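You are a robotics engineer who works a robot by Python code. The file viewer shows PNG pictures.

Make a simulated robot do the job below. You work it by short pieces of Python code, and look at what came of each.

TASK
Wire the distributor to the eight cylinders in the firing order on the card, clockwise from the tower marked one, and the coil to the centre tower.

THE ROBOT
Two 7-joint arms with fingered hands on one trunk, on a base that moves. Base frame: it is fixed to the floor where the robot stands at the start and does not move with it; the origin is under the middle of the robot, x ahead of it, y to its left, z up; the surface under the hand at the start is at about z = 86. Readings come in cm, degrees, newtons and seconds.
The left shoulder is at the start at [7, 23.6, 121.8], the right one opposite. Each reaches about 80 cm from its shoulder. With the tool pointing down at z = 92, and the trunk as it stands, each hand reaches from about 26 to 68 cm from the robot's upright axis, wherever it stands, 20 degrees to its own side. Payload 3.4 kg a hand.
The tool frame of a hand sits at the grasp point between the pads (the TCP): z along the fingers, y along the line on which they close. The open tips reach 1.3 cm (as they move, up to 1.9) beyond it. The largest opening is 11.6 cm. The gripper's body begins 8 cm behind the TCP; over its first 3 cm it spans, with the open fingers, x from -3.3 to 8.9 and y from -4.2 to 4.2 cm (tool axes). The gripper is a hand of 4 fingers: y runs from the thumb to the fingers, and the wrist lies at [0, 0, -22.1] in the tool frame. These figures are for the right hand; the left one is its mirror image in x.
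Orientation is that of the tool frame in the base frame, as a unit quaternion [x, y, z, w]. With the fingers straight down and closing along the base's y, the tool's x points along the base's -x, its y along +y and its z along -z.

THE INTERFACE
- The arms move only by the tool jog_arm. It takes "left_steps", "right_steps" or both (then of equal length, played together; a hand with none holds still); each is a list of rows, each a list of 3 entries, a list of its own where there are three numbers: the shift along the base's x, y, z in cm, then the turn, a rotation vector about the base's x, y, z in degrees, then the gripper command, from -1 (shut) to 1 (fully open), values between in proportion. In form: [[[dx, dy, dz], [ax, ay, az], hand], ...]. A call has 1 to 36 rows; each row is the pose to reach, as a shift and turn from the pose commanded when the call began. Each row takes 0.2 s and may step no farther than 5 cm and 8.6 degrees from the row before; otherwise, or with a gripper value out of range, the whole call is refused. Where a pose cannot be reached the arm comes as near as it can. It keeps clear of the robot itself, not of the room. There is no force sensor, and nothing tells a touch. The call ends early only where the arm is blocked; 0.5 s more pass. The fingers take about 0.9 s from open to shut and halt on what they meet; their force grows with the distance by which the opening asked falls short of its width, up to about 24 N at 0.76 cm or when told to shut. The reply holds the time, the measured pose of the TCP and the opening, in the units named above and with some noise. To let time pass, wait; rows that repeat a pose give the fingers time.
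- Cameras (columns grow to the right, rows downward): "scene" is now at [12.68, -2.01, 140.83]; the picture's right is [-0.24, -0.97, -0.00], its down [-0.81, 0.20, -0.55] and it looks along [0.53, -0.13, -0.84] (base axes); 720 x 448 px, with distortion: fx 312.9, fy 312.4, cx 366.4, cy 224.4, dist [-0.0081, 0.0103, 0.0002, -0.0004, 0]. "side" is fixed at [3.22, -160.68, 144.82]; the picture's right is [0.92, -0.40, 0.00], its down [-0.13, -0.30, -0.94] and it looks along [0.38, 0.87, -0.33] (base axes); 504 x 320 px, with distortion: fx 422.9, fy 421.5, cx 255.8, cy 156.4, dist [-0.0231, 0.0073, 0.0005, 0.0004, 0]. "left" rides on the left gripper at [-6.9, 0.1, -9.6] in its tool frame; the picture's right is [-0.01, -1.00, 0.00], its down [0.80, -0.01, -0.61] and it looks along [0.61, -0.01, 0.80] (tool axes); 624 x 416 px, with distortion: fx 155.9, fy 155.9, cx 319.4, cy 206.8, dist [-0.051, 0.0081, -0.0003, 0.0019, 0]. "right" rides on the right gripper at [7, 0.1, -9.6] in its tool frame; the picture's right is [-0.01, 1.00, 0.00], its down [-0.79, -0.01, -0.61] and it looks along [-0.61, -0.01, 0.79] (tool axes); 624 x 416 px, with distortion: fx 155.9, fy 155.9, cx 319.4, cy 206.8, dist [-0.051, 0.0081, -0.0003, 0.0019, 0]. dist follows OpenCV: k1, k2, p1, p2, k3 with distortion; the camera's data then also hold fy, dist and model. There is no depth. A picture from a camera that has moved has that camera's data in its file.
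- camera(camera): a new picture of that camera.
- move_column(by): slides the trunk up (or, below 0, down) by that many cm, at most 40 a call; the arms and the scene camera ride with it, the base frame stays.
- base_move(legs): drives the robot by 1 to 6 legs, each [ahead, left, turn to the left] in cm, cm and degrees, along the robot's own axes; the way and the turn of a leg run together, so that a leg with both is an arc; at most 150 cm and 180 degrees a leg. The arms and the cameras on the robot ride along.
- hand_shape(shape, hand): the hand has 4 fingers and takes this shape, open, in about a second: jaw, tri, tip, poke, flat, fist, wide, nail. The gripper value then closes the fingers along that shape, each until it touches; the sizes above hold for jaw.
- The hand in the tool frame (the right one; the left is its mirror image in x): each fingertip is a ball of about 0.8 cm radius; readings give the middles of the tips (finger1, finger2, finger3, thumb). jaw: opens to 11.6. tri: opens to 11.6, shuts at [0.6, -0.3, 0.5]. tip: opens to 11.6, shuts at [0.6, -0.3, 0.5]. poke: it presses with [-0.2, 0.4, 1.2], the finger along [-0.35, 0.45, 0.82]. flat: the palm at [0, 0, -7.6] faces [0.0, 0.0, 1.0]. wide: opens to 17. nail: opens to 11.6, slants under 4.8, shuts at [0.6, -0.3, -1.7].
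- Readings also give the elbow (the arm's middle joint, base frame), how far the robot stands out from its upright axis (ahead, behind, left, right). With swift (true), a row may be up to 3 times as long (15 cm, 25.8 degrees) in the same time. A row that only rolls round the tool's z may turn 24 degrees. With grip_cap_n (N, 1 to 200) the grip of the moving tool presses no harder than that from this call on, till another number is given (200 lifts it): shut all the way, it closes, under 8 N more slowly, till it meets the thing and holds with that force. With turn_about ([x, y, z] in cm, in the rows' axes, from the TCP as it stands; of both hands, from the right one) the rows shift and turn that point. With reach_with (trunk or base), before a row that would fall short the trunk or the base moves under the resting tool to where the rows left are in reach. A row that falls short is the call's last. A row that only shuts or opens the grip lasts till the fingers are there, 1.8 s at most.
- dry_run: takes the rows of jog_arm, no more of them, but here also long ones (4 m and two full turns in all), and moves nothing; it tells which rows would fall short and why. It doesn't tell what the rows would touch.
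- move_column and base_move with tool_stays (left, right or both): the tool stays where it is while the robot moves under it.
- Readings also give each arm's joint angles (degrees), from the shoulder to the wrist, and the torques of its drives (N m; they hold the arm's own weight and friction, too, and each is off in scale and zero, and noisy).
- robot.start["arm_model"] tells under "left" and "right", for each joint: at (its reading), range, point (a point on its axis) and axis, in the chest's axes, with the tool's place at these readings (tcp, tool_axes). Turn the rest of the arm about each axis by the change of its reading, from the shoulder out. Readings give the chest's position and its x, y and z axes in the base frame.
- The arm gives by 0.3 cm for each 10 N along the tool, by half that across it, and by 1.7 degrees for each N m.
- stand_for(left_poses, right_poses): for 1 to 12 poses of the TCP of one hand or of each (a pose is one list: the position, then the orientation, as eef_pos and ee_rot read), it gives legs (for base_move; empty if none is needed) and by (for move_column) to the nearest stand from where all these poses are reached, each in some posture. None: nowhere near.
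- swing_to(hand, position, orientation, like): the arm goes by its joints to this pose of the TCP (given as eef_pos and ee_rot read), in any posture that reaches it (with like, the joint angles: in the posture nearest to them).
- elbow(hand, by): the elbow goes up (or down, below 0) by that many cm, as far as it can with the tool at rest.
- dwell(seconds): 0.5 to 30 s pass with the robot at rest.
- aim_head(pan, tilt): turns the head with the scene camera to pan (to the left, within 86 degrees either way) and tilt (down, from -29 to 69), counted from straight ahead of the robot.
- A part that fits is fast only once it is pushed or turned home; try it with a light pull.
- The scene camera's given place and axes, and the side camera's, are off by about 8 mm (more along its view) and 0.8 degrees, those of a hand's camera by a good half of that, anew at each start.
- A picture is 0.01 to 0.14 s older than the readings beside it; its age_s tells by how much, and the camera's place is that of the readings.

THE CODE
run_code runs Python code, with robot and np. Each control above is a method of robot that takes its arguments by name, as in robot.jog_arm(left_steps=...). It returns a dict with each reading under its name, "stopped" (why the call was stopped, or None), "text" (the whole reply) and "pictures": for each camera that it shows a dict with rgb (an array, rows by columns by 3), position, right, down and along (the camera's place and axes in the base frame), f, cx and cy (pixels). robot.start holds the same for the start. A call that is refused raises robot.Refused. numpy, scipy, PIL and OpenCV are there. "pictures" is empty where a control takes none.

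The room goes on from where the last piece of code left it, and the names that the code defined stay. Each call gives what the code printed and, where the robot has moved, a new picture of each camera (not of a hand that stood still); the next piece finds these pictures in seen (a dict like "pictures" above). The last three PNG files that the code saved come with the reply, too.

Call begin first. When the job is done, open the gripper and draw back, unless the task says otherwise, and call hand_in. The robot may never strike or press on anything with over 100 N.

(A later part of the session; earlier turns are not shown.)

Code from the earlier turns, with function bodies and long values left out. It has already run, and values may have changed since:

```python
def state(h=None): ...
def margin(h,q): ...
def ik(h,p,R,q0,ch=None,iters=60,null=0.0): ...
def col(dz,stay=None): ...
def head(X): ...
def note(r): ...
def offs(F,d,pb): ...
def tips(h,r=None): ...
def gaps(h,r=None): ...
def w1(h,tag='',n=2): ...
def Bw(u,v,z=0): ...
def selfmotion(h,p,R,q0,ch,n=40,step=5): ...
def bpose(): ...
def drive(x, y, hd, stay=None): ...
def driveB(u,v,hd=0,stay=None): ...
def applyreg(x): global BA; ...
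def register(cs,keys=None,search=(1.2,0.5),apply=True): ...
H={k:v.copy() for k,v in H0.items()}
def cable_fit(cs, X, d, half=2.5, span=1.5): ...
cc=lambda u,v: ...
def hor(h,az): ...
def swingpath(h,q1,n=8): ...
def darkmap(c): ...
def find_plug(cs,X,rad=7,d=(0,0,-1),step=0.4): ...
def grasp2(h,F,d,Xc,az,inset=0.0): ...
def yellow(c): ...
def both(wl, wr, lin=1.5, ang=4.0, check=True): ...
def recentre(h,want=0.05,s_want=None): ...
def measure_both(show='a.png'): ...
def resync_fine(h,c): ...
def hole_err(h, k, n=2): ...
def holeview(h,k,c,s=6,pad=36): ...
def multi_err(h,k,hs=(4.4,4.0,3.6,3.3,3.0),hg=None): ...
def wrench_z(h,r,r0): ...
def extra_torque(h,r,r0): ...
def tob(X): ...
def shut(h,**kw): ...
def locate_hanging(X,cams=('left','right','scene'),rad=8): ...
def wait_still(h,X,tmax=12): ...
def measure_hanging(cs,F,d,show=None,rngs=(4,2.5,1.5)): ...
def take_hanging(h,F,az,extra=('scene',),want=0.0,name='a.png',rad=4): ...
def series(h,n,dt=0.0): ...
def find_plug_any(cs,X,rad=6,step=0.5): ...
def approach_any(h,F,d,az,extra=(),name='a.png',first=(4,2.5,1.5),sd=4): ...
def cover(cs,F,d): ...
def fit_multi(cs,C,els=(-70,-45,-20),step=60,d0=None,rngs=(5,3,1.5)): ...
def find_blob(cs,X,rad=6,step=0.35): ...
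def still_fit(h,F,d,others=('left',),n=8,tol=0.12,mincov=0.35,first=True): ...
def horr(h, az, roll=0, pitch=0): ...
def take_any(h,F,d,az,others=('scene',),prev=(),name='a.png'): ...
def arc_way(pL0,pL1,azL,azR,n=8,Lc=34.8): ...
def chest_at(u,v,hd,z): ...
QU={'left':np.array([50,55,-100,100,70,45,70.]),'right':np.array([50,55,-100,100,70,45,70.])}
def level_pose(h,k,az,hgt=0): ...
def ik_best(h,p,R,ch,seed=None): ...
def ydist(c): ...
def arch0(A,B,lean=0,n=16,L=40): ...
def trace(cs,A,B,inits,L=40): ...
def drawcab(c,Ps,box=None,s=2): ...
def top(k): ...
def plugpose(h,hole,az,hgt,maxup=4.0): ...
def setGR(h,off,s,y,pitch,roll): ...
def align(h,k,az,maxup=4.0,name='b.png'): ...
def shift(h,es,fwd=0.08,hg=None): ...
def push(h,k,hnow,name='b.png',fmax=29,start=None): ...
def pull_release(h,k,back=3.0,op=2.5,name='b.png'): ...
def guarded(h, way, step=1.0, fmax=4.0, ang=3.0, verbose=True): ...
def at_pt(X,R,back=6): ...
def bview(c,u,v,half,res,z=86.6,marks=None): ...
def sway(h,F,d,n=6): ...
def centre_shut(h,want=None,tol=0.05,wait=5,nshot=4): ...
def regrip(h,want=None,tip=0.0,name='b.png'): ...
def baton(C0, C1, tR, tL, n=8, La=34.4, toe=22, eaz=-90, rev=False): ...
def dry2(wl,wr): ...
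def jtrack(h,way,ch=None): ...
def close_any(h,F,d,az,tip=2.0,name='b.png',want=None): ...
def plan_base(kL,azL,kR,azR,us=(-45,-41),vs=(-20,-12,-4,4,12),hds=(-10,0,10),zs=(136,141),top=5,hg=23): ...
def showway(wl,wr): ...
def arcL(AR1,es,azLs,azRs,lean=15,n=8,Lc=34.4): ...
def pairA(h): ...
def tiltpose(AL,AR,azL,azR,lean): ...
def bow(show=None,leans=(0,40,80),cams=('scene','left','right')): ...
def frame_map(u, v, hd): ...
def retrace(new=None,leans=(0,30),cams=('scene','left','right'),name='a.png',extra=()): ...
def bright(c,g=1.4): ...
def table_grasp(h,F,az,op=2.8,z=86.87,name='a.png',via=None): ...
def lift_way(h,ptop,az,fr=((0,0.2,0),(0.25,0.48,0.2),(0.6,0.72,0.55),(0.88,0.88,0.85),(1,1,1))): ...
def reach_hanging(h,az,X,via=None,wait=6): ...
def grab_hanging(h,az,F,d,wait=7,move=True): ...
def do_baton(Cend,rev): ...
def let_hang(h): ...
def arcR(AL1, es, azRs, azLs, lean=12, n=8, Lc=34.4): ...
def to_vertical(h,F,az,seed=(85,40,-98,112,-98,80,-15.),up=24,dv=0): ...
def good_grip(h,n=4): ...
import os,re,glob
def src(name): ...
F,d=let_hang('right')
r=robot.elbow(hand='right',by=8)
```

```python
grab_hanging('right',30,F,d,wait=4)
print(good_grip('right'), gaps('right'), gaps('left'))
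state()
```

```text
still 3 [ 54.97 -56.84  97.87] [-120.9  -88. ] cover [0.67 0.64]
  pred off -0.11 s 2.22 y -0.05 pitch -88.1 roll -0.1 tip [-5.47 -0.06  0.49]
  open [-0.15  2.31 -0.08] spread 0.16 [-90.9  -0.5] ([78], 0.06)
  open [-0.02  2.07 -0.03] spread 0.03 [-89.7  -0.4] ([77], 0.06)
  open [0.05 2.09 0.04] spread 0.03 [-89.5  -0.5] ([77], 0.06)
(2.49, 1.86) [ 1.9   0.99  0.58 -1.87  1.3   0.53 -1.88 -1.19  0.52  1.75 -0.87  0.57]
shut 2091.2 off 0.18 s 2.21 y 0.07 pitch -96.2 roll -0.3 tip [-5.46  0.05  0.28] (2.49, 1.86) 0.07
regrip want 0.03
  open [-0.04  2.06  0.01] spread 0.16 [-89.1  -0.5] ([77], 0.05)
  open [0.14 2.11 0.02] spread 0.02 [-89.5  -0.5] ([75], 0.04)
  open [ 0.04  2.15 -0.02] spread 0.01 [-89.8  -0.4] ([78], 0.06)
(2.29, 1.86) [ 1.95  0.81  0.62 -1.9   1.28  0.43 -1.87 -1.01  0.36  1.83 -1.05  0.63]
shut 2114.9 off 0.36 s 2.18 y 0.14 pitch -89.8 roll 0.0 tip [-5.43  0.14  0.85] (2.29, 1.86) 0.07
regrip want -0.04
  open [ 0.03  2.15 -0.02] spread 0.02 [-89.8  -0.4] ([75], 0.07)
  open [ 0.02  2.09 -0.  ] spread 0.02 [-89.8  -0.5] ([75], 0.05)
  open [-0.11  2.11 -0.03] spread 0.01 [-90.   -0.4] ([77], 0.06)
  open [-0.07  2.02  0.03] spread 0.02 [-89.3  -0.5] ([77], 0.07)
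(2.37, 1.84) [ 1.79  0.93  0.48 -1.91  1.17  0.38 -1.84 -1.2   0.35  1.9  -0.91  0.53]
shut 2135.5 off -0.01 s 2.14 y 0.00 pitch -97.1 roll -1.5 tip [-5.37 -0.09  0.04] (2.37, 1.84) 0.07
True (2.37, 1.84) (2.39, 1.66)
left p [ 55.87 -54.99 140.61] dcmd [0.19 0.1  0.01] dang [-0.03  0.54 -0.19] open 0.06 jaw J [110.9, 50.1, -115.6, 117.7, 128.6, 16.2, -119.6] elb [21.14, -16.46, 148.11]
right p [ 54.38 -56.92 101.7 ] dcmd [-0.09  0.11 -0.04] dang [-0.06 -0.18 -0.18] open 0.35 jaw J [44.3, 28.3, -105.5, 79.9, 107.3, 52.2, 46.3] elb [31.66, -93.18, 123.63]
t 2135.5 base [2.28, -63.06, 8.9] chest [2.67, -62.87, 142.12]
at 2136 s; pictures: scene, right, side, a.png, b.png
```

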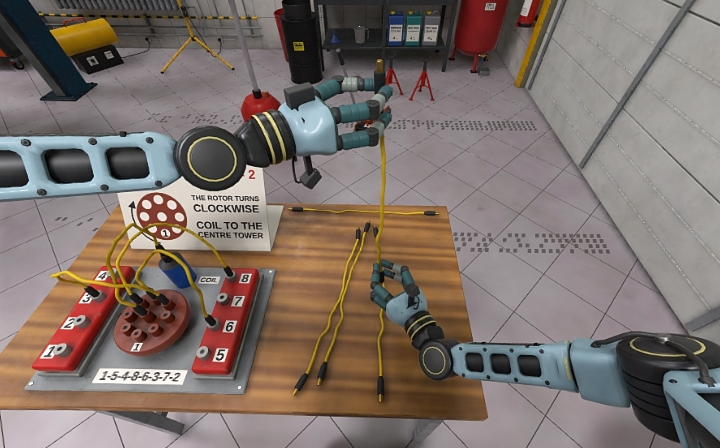

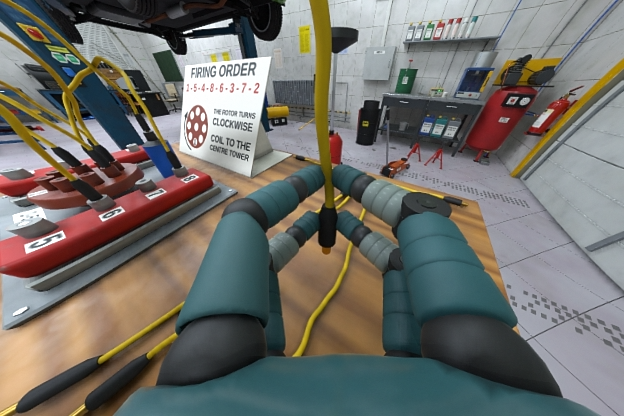

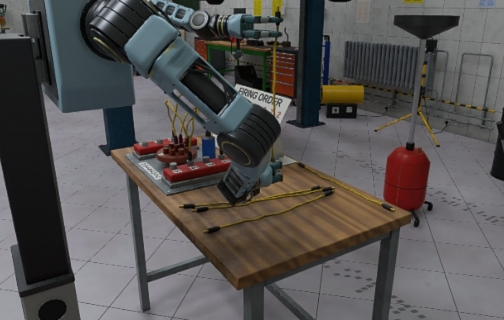

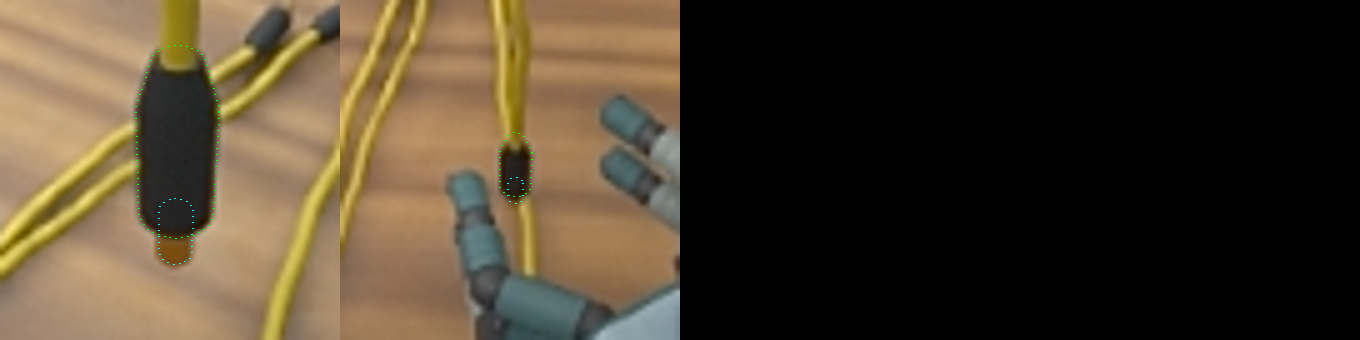

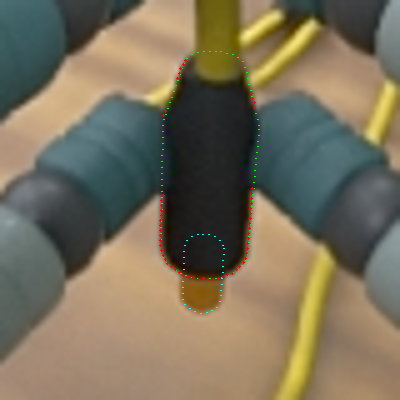

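```python
for n in ('arcL','plan_base','frame_map','tiltpose','plugpose','measure_both','bow','setGR','align','shift','push','pull_release','guarded','retrace'):
    r=src(n); print('#',r[0] if r else None); print(r[1] if r else n)
```

```text
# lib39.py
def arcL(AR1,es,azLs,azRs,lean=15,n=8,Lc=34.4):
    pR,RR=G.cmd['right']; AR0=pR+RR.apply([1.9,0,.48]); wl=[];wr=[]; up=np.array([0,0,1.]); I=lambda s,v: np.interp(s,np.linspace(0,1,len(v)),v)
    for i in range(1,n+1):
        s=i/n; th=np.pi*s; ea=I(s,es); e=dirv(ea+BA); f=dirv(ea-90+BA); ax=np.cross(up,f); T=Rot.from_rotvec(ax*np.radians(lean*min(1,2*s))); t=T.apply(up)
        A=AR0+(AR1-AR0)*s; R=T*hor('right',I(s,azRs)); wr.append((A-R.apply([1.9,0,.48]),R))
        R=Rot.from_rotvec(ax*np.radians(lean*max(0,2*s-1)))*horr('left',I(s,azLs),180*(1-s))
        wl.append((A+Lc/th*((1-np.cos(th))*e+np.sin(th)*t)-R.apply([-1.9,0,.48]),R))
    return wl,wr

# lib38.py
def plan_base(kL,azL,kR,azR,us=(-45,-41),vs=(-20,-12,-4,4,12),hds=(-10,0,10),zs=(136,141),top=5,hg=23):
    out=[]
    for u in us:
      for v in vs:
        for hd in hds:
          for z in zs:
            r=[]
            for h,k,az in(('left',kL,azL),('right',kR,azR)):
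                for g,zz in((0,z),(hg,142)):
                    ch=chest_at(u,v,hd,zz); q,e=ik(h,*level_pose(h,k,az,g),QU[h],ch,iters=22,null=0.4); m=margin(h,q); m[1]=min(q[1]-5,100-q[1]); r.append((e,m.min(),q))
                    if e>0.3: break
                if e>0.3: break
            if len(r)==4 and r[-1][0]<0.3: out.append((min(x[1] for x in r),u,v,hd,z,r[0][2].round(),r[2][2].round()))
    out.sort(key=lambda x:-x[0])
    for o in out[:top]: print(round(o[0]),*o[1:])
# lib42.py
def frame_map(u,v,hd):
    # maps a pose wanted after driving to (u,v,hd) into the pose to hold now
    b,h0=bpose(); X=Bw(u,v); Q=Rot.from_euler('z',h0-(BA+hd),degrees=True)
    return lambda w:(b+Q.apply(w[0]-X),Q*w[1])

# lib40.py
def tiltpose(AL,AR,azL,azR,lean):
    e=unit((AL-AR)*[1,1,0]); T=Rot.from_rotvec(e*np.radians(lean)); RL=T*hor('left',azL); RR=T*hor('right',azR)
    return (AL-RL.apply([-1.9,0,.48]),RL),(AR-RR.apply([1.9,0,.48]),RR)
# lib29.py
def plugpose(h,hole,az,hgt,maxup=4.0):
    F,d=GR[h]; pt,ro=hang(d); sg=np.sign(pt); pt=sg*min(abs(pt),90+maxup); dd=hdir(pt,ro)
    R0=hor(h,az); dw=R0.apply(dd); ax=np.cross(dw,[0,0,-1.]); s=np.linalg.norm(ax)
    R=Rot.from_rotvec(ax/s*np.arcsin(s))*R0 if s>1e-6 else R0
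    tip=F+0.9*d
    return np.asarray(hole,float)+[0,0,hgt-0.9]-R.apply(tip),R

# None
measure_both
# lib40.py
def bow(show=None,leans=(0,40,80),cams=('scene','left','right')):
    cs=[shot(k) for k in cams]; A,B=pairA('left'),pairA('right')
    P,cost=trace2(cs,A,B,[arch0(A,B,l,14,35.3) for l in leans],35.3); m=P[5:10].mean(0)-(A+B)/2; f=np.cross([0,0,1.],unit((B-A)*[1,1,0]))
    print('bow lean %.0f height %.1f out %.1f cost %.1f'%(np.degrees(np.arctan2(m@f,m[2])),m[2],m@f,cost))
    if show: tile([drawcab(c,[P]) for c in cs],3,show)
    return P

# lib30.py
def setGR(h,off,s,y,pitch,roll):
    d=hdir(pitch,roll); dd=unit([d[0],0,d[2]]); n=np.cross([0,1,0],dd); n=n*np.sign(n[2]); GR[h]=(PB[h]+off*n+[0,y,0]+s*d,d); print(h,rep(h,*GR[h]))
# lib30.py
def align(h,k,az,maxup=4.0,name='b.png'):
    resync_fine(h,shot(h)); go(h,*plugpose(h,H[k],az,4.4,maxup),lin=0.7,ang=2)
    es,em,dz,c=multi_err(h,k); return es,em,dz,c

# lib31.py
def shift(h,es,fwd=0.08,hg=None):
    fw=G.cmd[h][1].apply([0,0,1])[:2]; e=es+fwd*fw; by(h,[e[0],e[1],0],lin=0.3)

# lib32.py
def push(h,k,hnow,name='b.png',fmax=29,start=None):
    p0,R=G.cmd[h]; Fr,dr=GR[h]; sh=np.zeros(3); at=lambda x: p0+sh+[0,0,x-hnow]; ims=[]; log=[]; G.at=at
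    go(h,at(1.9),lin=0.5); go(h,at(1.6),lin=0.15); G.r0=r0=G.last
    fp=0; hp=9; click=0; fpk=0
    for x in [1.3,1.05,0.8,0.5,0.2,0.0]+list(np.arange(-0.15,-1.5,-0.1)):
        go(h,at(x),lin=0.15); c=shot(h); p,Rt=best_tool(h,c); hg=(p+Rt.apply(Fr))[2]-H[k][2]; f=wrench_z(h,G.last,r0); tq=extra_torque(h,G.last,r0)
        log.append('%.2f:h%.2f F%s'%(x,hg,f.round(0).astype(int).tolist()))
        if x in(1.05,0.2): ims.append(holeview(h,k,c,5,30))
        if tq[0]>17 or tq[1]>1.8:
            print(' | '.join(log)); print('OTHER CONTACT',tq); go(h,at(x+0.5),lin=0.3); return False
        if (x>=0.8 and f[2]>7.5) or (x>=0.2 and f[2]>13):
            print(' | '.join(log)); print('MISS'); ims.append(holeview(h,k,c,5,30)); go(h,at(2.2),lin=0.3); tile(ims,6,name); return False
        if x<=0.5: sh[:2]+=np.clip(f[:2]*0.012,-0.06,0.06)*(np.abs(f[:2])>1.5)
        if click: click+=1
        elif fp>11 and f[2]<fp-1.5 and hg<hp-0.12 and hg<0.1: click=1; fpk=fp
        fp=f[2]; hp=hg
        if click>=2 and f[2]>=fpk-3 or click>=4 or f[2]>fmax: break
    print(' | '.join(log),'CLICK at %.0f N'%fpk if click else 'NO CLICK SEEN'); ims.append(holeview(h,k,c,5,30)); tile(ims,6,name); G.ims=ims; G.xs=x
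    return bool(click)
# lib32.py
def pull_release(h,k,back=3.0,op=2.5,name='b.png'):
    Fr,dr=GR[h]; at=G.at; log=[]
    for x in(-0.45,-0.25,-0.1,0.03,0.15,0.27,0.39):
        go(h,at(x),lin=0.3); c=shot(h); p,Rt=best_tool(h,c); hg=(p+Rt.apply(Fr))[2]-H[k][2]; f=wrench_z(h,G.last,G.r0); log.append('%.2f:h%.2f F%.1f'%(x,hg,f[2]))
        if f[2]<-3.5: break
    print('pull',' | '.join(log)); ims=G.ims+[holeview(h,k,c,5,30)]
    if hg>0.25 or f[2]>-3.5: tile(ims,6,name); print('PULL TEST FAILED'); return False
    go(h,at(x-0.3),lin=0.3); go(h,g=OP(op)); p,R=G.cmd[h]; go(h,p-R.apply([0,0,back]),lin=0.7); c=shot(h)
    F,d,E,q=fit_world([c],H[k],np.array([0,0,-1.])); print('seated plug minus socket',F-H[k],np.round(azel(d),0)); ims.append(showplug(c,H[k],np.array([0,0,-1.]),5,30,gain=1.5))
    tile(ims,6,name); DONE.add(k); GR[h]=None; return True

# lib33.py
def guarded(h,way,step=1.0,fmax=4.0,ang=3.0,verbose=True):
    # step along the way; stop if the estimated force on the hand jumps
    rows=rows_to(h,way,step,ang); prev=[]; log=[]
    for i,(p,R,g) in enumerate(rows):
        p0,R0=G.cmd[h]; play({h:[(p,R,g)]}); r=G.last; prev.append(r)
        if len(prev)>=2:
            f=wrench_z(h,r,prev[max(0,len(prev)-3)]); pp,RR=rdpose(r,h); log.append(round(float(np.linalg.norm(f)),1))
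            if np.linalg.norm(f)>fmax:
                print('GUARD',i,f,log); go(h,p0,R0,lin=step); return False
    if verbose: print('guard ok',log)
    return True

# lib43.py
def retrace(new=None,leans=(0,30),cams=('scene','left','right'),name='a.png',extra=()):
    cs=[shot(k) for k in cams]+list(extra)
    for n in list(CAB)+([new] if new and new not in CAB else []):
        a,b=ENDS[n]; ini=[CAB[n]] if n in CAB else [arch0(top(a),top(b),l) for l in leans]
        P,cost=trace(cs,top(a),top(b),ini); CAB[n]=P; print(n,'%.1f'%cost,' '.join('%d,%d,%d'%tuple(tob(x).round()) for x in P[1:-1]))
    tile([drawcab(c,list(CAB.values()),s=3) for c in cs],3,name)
at 2136 s; pictures: none, as the robot has not moved
```

```python
wl,wr=arcL(Bw(11,-63,121),(35,65,100),(-55,-42,-30,-32,-50),(30,60))
both(wl[:5],wr[:5],lin=1.2,ang=4); print(gaps('left'),gaps('right'))
both(wl[5:],wr[5:],lin=1.2,ang=4); print(gaps('left'),gaps('right'))
measure_both(); P=bow('a.png'); state()
print(tob(pairA('left')),tob(pairA('right')))
plan_base('c4',-85,'T3',5,us=(-45,-41),vs=(8,14,20,26),hds=(-30,-20,-10,0),zs=(136,))
```

```text
(2.39, 1.66) (2.37, 1.67)
(2.39, 1.66) (2.37, 1.67)
left own   off -0.03 s 2.18 y -0.12 pitch 96.5 roll -1.1 tip [ 5.4  -0.19  0.05] (2.39, 1.66)
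left multi off -0.23 s 2.06 y -0.12 pitch 93.0 roll -1.0 tip [ 5.29 -0.18  0.08] ([53, 29, 24], 0.15)
right own   off -0.12 s 2.08 y -0.00 pitch -94.7 roll -1.2 tip [-5.31 -0.07  0.08] (2.37, 1.67)
right multi off -0.10 s 2.10 y 0.00 pitch -95.2 roll -1.3 tip [-5.32 -0.08  0.07] ([61, 31, 21], 0.12)
bow lean 24 height 9.6 out 4.2 cost 1.7
left p [ 51.16 -45.23 119.41] dcmd [0.35 0.03 0.18] dang [-0.36 -0.08  0.06] open 0.06 jaw J [15.7, 58.5, -42.6, 114.9, 137.1, -7.8, 17.6] elb [8.57, -15.56, 127.48]
right p [ 58.05 -66.75 119.27] dcmd [-0.    0.    0.03] dang [0.   0.21 0.09] open 0.35 jaw J [91.1, 58.6, -126.5, 98.8, 45.5, 30.9, 133.1] elb [32.75, -104.46, 140.6]
t 2148.1 base [2.28, -63.06, 8.9] chest [2.61, -63.0, 142.28]
[  7.2  -41.43 121.  ] [ 11. -63. 121.]
22 -45 26 -30 136 [  52.   44. -109.   58.   46.   60.  114.] [ 33.  27. -89.  84.  96.  43.  41.]
20 -45 20 -20 136 [  54.   35. -112.   46.   39.   66.  123.] [ 26.  29. -87.  90. 101.  53.  30.]
18 -41 26 -30 136 [  50.   49. -108.   70.   48.   56.  106.] [ 30.  32. -91.  92.  95.  46.  39.]
18 -45 26 -20 136 [  55.   27. -112.   42.   41.   62.  123.] [ 30.  37. -88.  92.  99.  51.  38.]
18 -41 20 -30 136 [  49.   56. -109.   71.   45.   62.  108.] [ 26.  25. -90.  90.  97.  48.  30.]
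at 2148 s; pictures: scene, right, left, side, a.png
```

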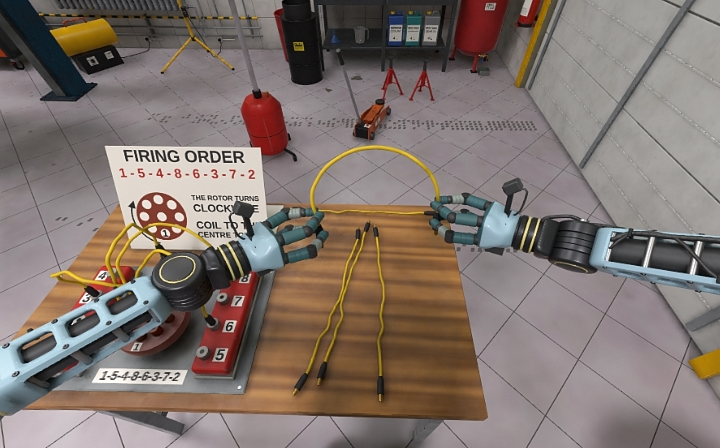

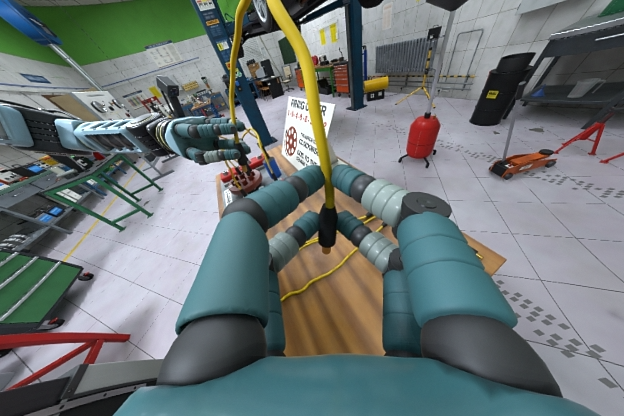

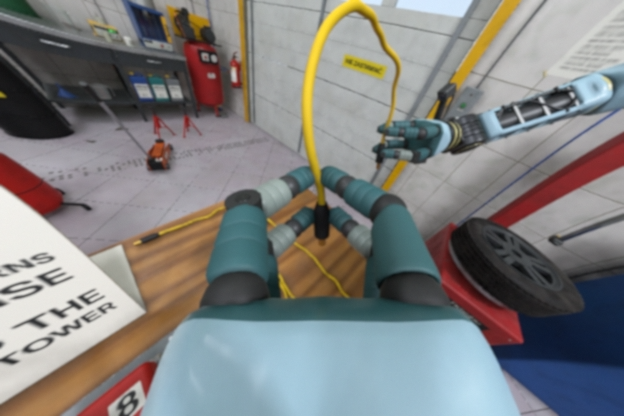

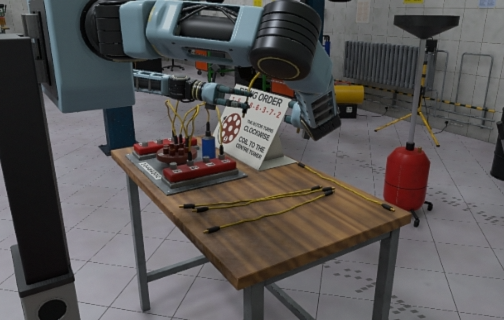

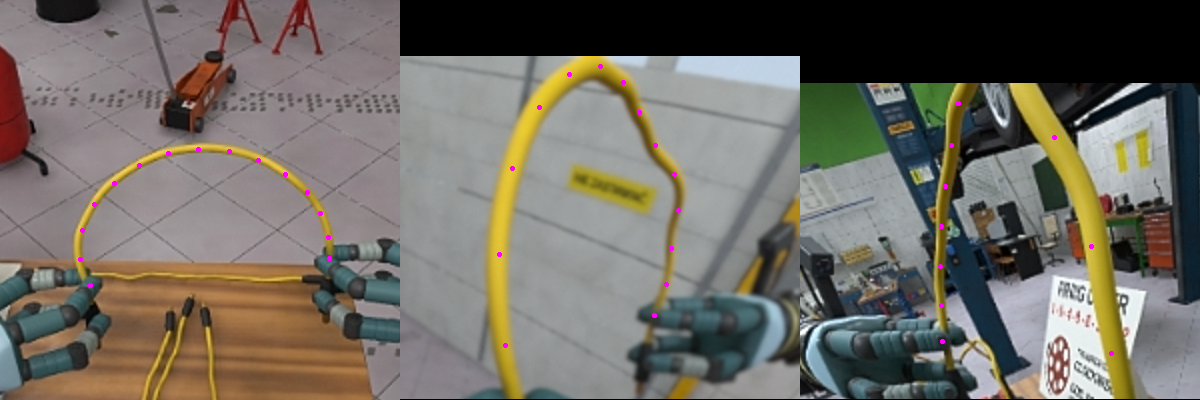

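```python
for n in ('driveB','both','dry2','jtrack','multi_err','col','level_pose','hor','horr'):
    r=src(n); print('#',r[0] if r else None); print(r[1] if r else n)
stand=(-45,22,-22)
for zc,AL,AR in((142,Bw(13,17,126),Bw(-2,4,126)),(142,Bw(12,16,122),Bw(-7,5,122)),(139,Bw(11.6,15.3,112),Bw(-7,5,112)),(136,Bw(11.6,15.3,105),Bw(-7,5,106)),(136,Bw(11.6,15.3,100),Bw(0,4.4,101))):
    a,b=tiltpose(AL,AR,-85,5,0); ch=chest_at(*stand,zc)
    for h,w in(('left',a),('right',b)):
        q,e=ik(h,*w,QU[h],ch,iters=30,null=0.4); print(h,q.round(),round(e,2),margin(h,q).min().round())
```

```text
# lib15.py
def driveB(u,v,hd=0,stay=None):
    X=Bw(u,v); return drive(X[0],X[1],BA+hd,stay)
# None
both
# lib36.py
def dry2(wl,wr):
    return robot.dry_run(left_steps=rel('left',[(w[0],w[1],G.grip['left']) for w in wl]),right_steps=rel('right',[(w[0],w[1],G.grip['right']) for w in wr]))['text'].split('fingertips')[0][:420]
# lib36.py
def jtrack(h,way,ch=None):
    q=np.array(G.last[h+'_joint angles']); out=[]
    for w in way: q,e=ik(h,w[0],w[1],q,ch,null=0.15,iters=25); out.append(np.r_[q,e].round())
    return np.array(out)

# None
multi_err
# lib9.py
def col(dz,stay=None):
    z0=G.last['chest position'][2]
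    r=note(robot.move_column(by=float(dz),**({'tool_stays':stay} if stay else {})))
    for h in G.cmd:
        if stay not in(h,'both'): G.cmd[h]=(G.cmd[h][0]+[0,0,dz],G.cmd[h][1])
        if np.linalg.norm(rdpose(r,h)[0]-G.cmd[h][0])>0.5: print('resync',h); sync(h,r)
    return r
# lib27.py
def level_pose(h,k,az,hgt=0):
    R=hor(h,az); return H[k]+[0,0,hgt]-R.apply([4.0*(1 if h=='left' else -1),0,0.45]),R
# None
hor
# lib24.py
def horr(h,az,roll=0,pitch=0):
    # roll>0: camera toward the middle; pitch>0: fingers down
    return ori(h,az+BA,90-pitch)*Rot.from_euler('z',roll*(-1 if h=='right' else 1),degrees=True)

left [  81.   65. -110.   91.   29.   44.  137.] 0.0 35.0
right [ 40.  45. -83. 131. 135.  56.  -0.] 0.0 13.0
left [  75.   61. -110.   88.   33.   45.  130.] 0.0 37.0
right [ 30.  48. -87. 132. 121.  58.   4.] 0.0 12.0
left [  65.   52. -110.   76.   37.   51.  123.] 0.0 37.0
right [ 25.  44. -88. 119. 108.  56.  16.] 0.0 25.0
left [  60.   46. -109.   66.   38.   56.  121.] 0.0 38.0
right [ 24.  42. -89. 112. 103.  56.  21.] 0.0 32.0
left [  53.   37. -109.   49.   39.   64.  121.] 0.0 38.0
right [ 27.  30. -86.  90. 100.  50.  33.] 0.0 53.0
at 2148 s; pictures: none, as the robot has not moved
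```

```python
fm=frame_map(*stand)
a,b=tiltpose(Bw(13,17,126),Bw(-1,3,126),-85,5,5)
A,B=fm(a),fm(b)
print(tob(A[0]),tob(B[0]))
print(dry2([A],[B]))
both([A],[B],lin=1.2,ang=3); print(gaps('left'),gaps('right')); state()
P=bow('a.png')
```

```text
[ 10.98 -33.64 124.14] [  3.07 -52.52 124.13]
every row is in reach
left 
(2.39, 1.66) (2.37, 1.79)
left p [ 54.37 -36.99 124.22] dcmd [0.2  0.15 0.08] dang [-0.21  0.28  0.62] open 0.06 jaw J [22.0, 54.1, -28.4, 94.0, 140.9, -43.4, 8.3] elb [10.87, -16.24, 126.95]
right p [ 49.26 -56.89 124.2 ] dcmd [0.02 0.12 0.07] dang [ 0.12 -0.07 -0.14] open 0.35 jaw J [59.7, 45.8, -98.7, 131.5, 143.1, 62.8, 11.0] elb [33.47, -99.95, 131.2]
t 2151.6 base [2.28, -63.06, 8.9] chest [2.7, -62.91, 142.03]
bow lean 12 height 10.8 out 2.4 cost 2.1
at 2152 s; pictures: scene, right, left, side, a.png
```

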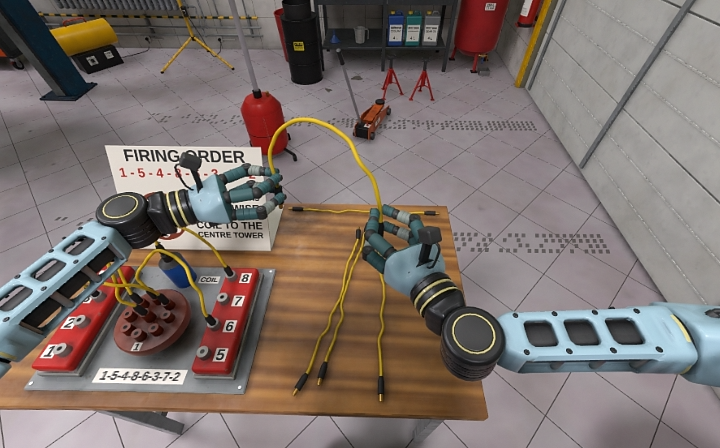

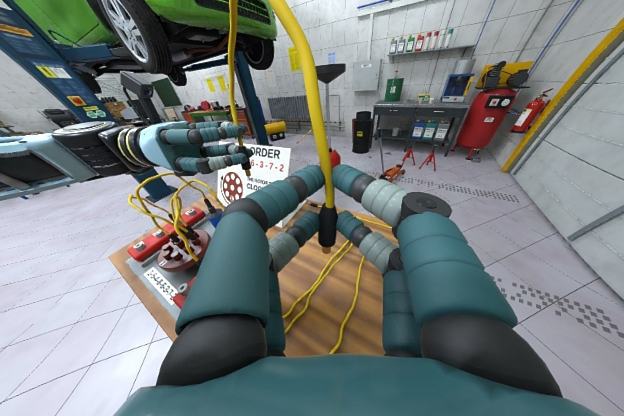

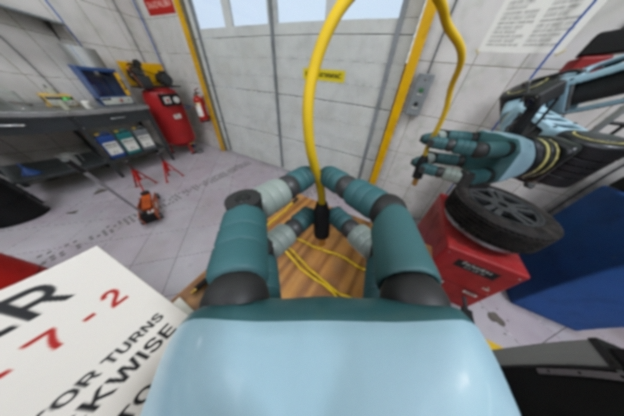

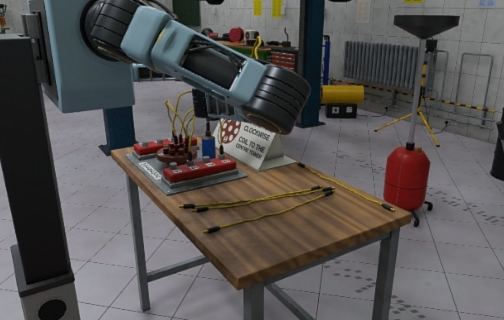

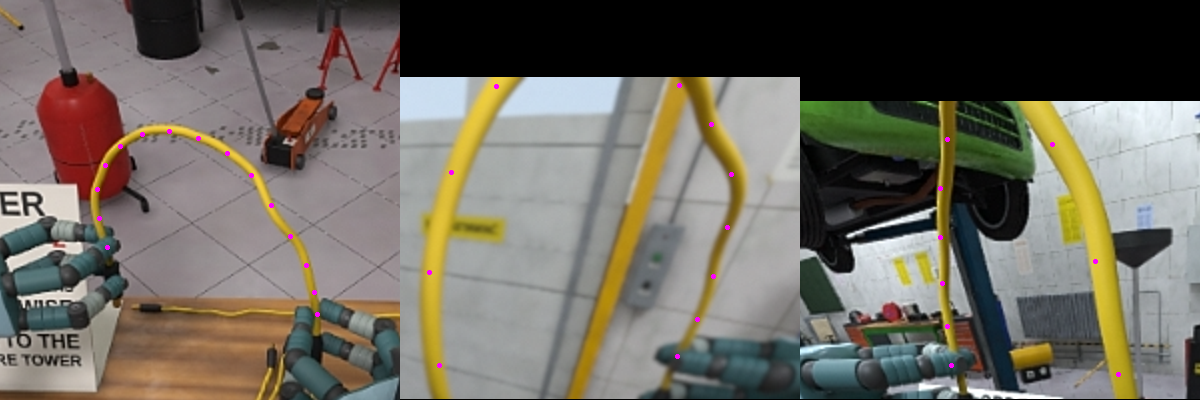

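```python
r=robot.elbow(hand='left',by=10); note(r); print(r['stopped'])
driveB(-45,0,0); driveB(*stand); head(Bw(2,8,102)); state()
print(gaps('left'),gaps('right'))
print(tob(pairA('left')),tob(pairA('right')))
retrace()
```

```text
None
left p [ 48.38  13.79 124.2 ] dcmd [ 0.34 -0.01  0.06] dang [-0.26  0.03 -0.2 ] open 0.06 jaw J [35.6, 62.5, -49.7, 93.3, 162.1, -39.1, -6.2] elb [16.95, 51.08, 131.21]
right p [ 36.1   -2.57 124.2 ] dcmd [-0.04  0.29  0.07] dang [ 0.07  0.01 -0.57] open 0.35 jaw J [59.7, 45.9, -98.8, 131.5, 143.1, 62.8, 10.9] elb [5.4, -36.42, 131.26]
t 2165.3 base [-9.76, 8.77, -12.7] chest [-9.36, 9.17, 142.2]
(2.39, 1.66) (2.37, 1.79)
[ 12.88  17.04 126.  ] [ -1.     2.92 126.  ]
e 20.4 5,0,101 5,0,103 6,-2,106 6,-3,108 6,-5,110 6,-6,112 6,-8,113 5,-11,113 3,-13,113 2,-15,112 0,-16,110 0,-16,108 -1,-16,105 -1,-16,103 -1,-15,100
d 15.0 3,3,101 5,3,103 6,3,106 7,2,107 9,1,109 10,-1,110 12,-3,111 14,-4,110 14,-5,108 14,-7,107 13,-9,105 14,-10,103 15,-11,101 14,-13,100 12,-15,100
i 16.1 0,0,102 -1,0,104 -1,-1,107 -1,-1,109 0,-2,112 0,-3,114 2,-4,116 4,-4,117 6,-2,116 8,-2,115 10,-2,113 11,-3,111 13,-3,109 14,-2,107 14,-1,105
f 19.4 5,15,100 5,14,102 4,13,104 3,11,106 2,10,108 1,8,110 1,6,111 0,4,112 1,1,113 1,-1,112 2,-3,111 2,-4,108 3,-4,106 3,-4,104 3,-3,101
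at 2165 s; pictures: scene, right, left, side, a.png
```

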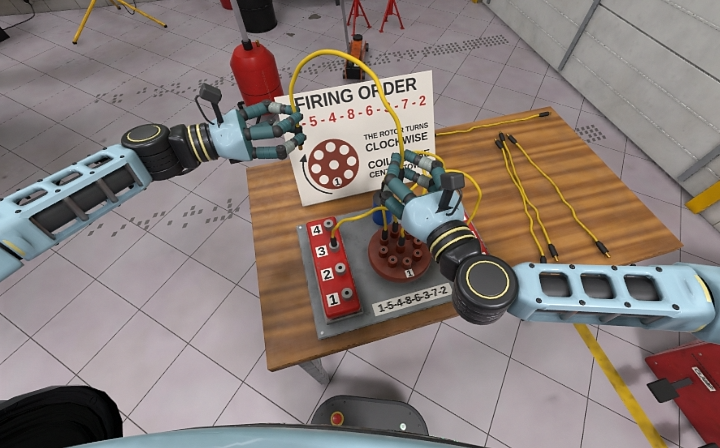

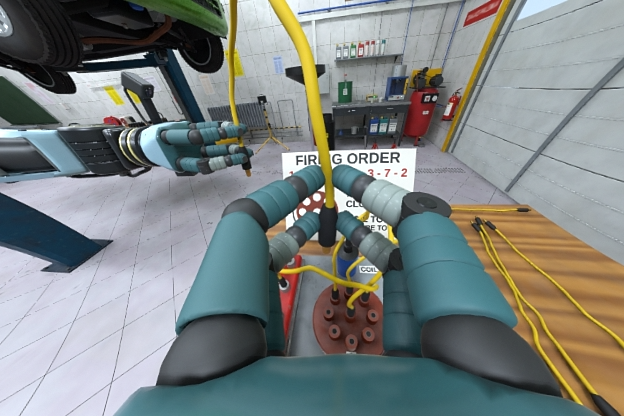

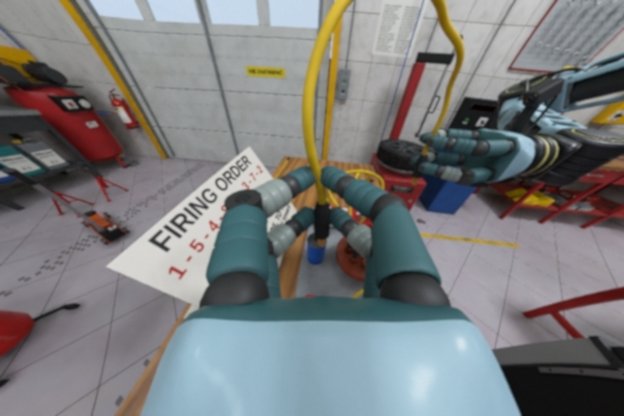

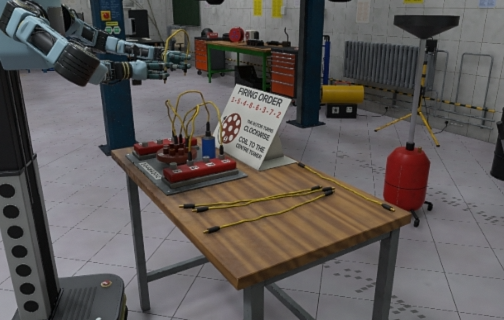

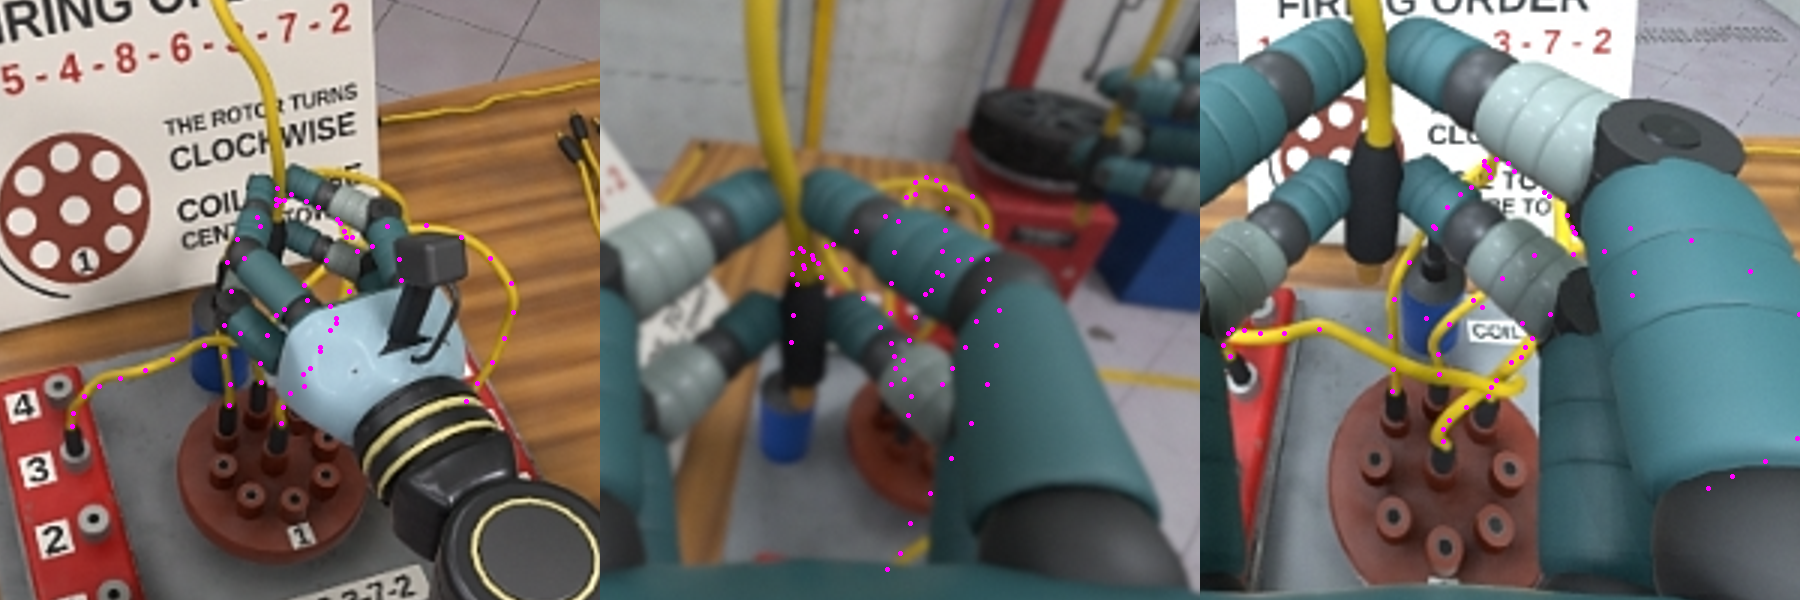

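```python
print(src('ik')[1])
wayL=[];wayR=[]
for AL,AR in((Bw(12,16,122),Bw(-7,5,122)),(Bw(11.6,15.3,112),Bw(-7,5,112)),(Bw(11.6,15.3,105),Bw(-7,5,106)),(Bw(11.6,15.3,100),Bw(0,4.4,101))):
    a,b=tiltpose(AL,AR,-85,5,0); wayL.append(a); wayR.append(b)
print(dry2(wayL,wayR))
print(jtrack('left',wayL)); print(jtrack('right',wayR))
ch=chest_at(*stand,136)
print(jtrack('left',wayL,ch)); print(jtrack('right',wayR,ch))
```

```text
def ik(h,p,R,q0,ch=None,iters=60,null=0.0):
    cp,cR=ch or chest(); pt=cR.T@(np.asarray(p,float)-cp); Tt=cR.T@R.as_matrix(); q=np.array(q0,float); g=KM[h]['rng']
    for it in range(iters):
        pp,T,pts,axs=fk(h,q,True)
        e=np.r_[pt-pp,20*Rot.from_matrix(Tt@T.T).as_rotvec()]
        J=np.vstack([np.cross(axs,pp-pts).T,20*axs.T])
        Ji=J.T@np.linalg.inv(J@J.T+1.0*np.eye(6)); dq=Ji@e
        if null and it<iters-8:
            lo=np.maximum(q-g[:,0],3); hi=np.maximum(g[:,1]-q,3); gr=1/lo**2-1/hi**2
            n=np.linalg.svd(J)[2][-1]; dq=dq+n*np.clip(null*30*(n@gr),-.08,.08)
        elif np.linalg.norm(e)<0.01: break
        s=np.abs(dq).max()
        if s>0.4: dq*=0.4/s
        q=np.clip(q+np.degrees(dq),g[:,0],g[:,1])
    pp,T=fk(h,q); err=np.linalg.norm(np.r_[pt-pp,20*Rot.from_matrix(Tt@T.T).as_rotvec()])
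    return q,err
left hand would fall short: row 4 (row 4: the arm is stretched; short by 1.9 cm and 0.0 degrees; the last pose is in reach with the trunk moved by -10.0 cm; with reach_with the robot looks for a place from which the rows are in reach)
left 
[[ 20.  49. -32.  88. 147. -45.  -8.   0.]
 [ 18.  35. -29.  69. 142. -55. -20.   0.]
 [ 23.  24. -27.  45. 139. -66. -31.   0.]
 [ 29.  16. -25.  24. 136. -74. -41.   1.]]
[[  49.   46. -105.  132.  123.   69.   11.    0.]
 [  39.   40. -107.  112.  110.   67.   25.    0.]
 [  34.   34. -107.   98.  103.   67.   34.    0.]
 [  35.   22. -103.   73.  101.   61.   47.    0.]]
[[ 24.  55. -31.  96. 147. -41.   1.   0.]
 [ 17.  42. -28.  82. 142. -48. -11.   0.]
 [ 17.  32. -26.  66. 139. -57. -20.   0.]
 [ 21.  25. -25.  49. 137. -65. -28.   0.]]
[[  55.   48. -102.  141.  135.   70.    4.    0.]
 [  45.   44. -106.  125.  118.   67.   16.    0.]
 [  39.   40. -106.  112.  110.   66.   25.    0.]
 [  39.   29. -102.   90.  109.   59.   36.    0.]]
at 2165 s; pictures: scene, side
```

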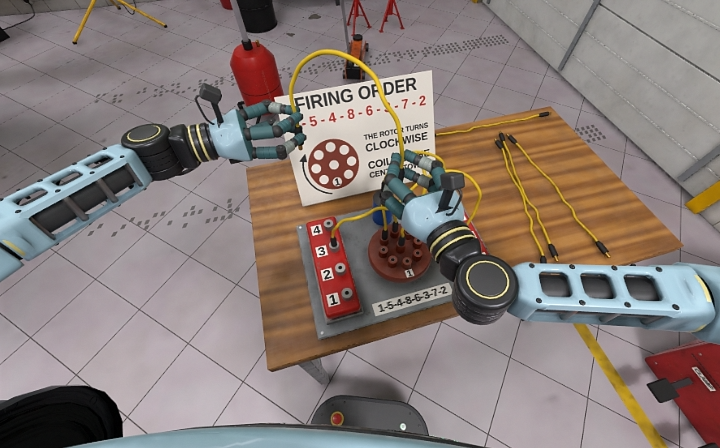

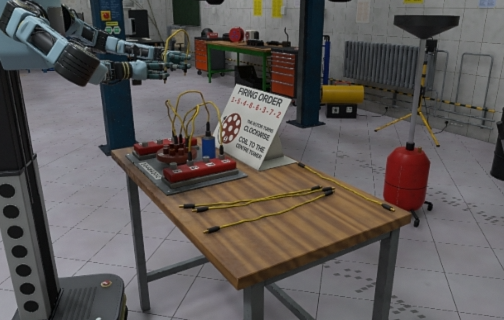

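```python
a,b=tiltpose(Bw(12,16,122),Bw(-7.5,5.5,122),-85,5,0); both([a],[b],lin=1.2,ang=3)
col(-6)
a,b=tiltpose(Bw(11.6,15.8,110),Bw(-7.5,5.5,110),-85,5,0); both([a],[b],lin=1.2,ang=3)
head(Bw(2,8,100)); state(); print(gaps('left'),gaps('right'))
P=bow(); print(' '.join('%d,%d,%d'%tuple(tob(x).round()) for x in P))
retrace()
```

```text
left p [ 47.32  12.17 108.28] dcmd [ 0.22 -0.11  0.18] dang [-0.3   0.14 -0.08] open 0.06 jaw J [16.6, 39.5, -27.6, 77.7, 142.2, -51.7, -13.8] elb [14.45, 44.49, 115.7]
right p [ 29.31  -1.3  108.19] dcmd [-0.14  0.1   0.09] dang [ 0.    0.   -0.15] open 0.35 jaw J [45.2, 41.1, -110.1, 121.4, 115.8, 71.2, 18.7] elb [2.96, -34.22, 119.76]
t 2172.0 base [-9.76, 8.77, -12.7] chest [-9.46, 9.23, 136.34]
(2.39, 1.66) (2.37, 1.79)
bow lean 2 height 10.3 out 0.3 cost 2.1
12,16,110 12,16,113 12,16,115 11,15,117 9,14,119 7,13,120 5,12,121 3,10,121 0,9,120 -2,9,120 -4,8,119 -6,7,117 -7,7,115 -8,6,112 -7,5,110
e 5.6 5,0,101 5,0,103 6,-2,105 6,-3,107 6,-5,109 6,-7,111 5,-9,112 5,-11,112 4,-13,112 3,-15,111 1,-16,109 0,-17,107 -1,-16,105 -1,-16,102 -1,-15,100
d 5.9 3,3,101 4,3,103 6,3,106 7,2,107 9,1,109 11,0,110 13,-2,109 14,-3,108 16,-5,107 17,-7,106 17,-9,105 16,-11,103 15,-12,101 14,-14,101 12,-15,100
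i 2.6 0,0,102 -1,0,104 0,-1,107 0,-2,109 0,-3,111 0,-3,114 2,-4,116 4,-4,116 7,-4,116 9,-3,116 10,-3,114 11,-3,111 12,-2,109 13,-1,107 14,0,105
f 7.5 5,15,100 4,15,102 3,14,105 2,13,107 2,12,109 1,10,110 0,8,111 0,6,112 0,3,111 1,1,111 0,-1,110 0,-3,108 1,-4,106 2,-4,103 3,-3,101
at 2172 s; pictures: scene, right, left, side, a.png
```

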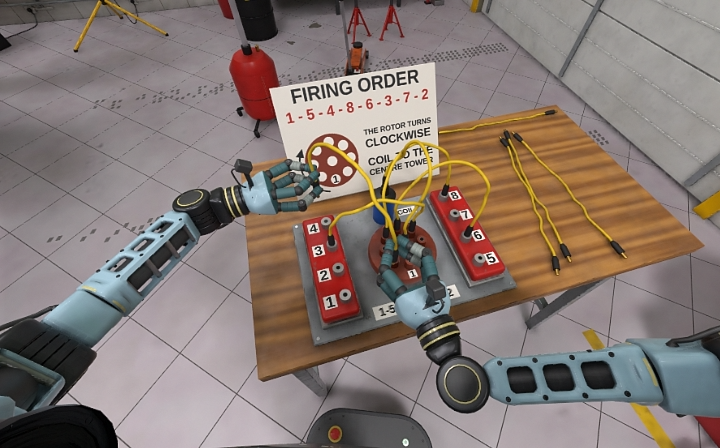

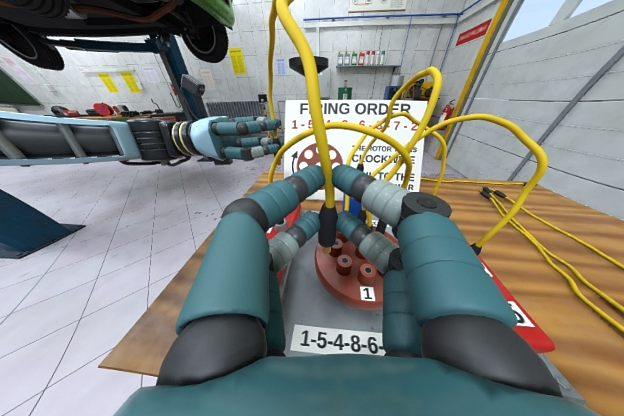

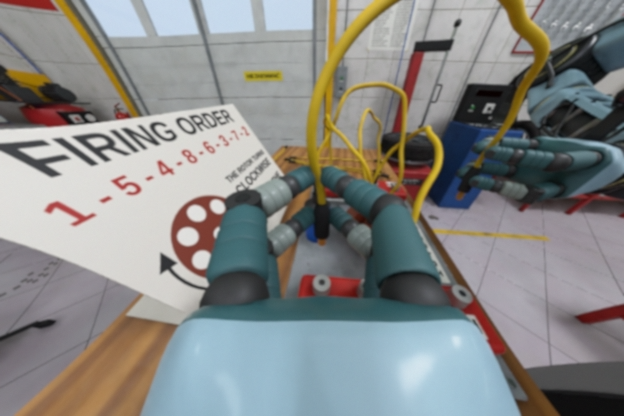

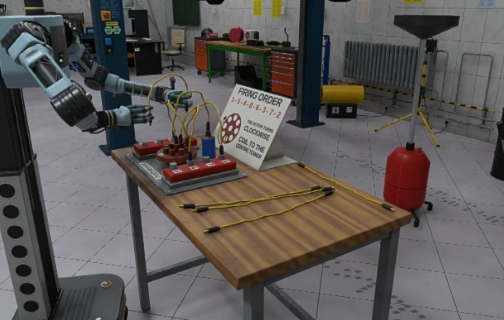

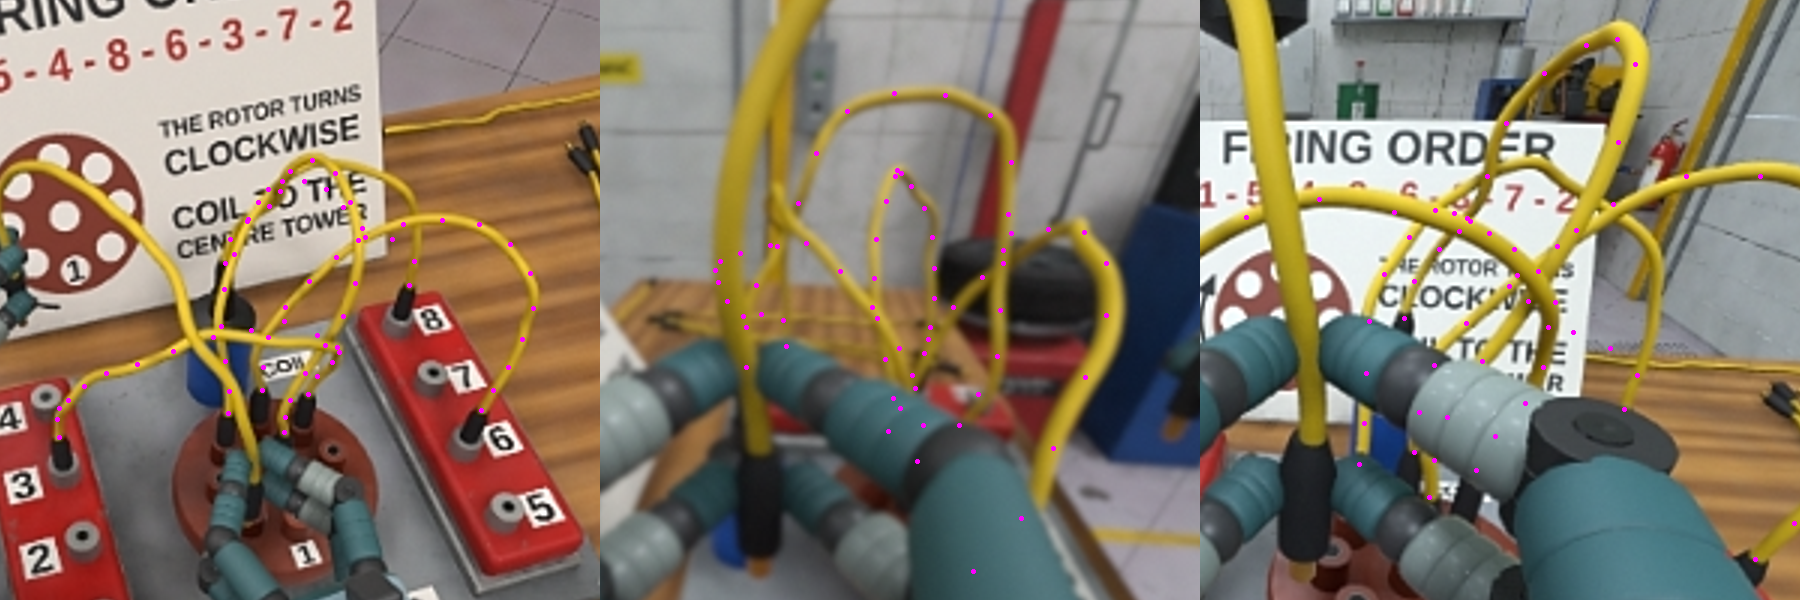

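```python
setGR('left',-0.18,2.08,-0.12,93.5,-1.0); setGR('right',-0.10,2.10,0.0,-95.0,-1.3)
a=plugpose('left',H['c4'],-85,4.4,0.5); b=plugpose('right',H['T3']+Bw(-7,0.5,0)-Bw(0,0,0),5,4.4,0.5)
print(dry2([a],[b]))
both([a],[b],lin=0.9,ang=3)
es,em,dz,c=align('left','c4',-85,0.5); print(es,em,dz); state()
```

```text
left off -0.18 s 2.08 y -0.12 pitch 93.5 roll -1.0 tip [ 5.31 -0.18  0.09]
right off -0.10 s 2.10 y 0.00 pitch -95.0 roll -1.3 tip [-5.33 -0.08  0.08]
every row is in reach
left 
  left c4 fwd/left seen [-0.23 -0.08] sd [0.03 0.07] 5 map [-0.03 -0.03] sd [0.03 0.05] dz -0.12
[-0.14  0.2 ] [-0.03  0.02] -0.1168747938609335
left p [ 47.29  11.38 100.76] dcmd [-0.04 -0.07 -0.16] dang [ 0.27 -0.06 -0.02] open 0.06 jaw J [19.4, 28.9, -27.7, 58.6, 140.0, -60.2, -26.1] elb [15.06, 39.87, 114.18]
right p [ 30.23  -1.64 103.51] dcmd [-0.11  0.16  0.19] dang [ 0.18  0.02 -0.23] open 0.35 jaw J [42.8, 37.2, -111.5, 109.8, 111.0, 70.7, 25.8] elb [3.48, -32.92, 118.41]
t 2178.0 base [-9.76, 8.77, -12.7] chest [-9.46, 9.21, 136.35]
at 2178 s; pictures: scene, right, left, side
```

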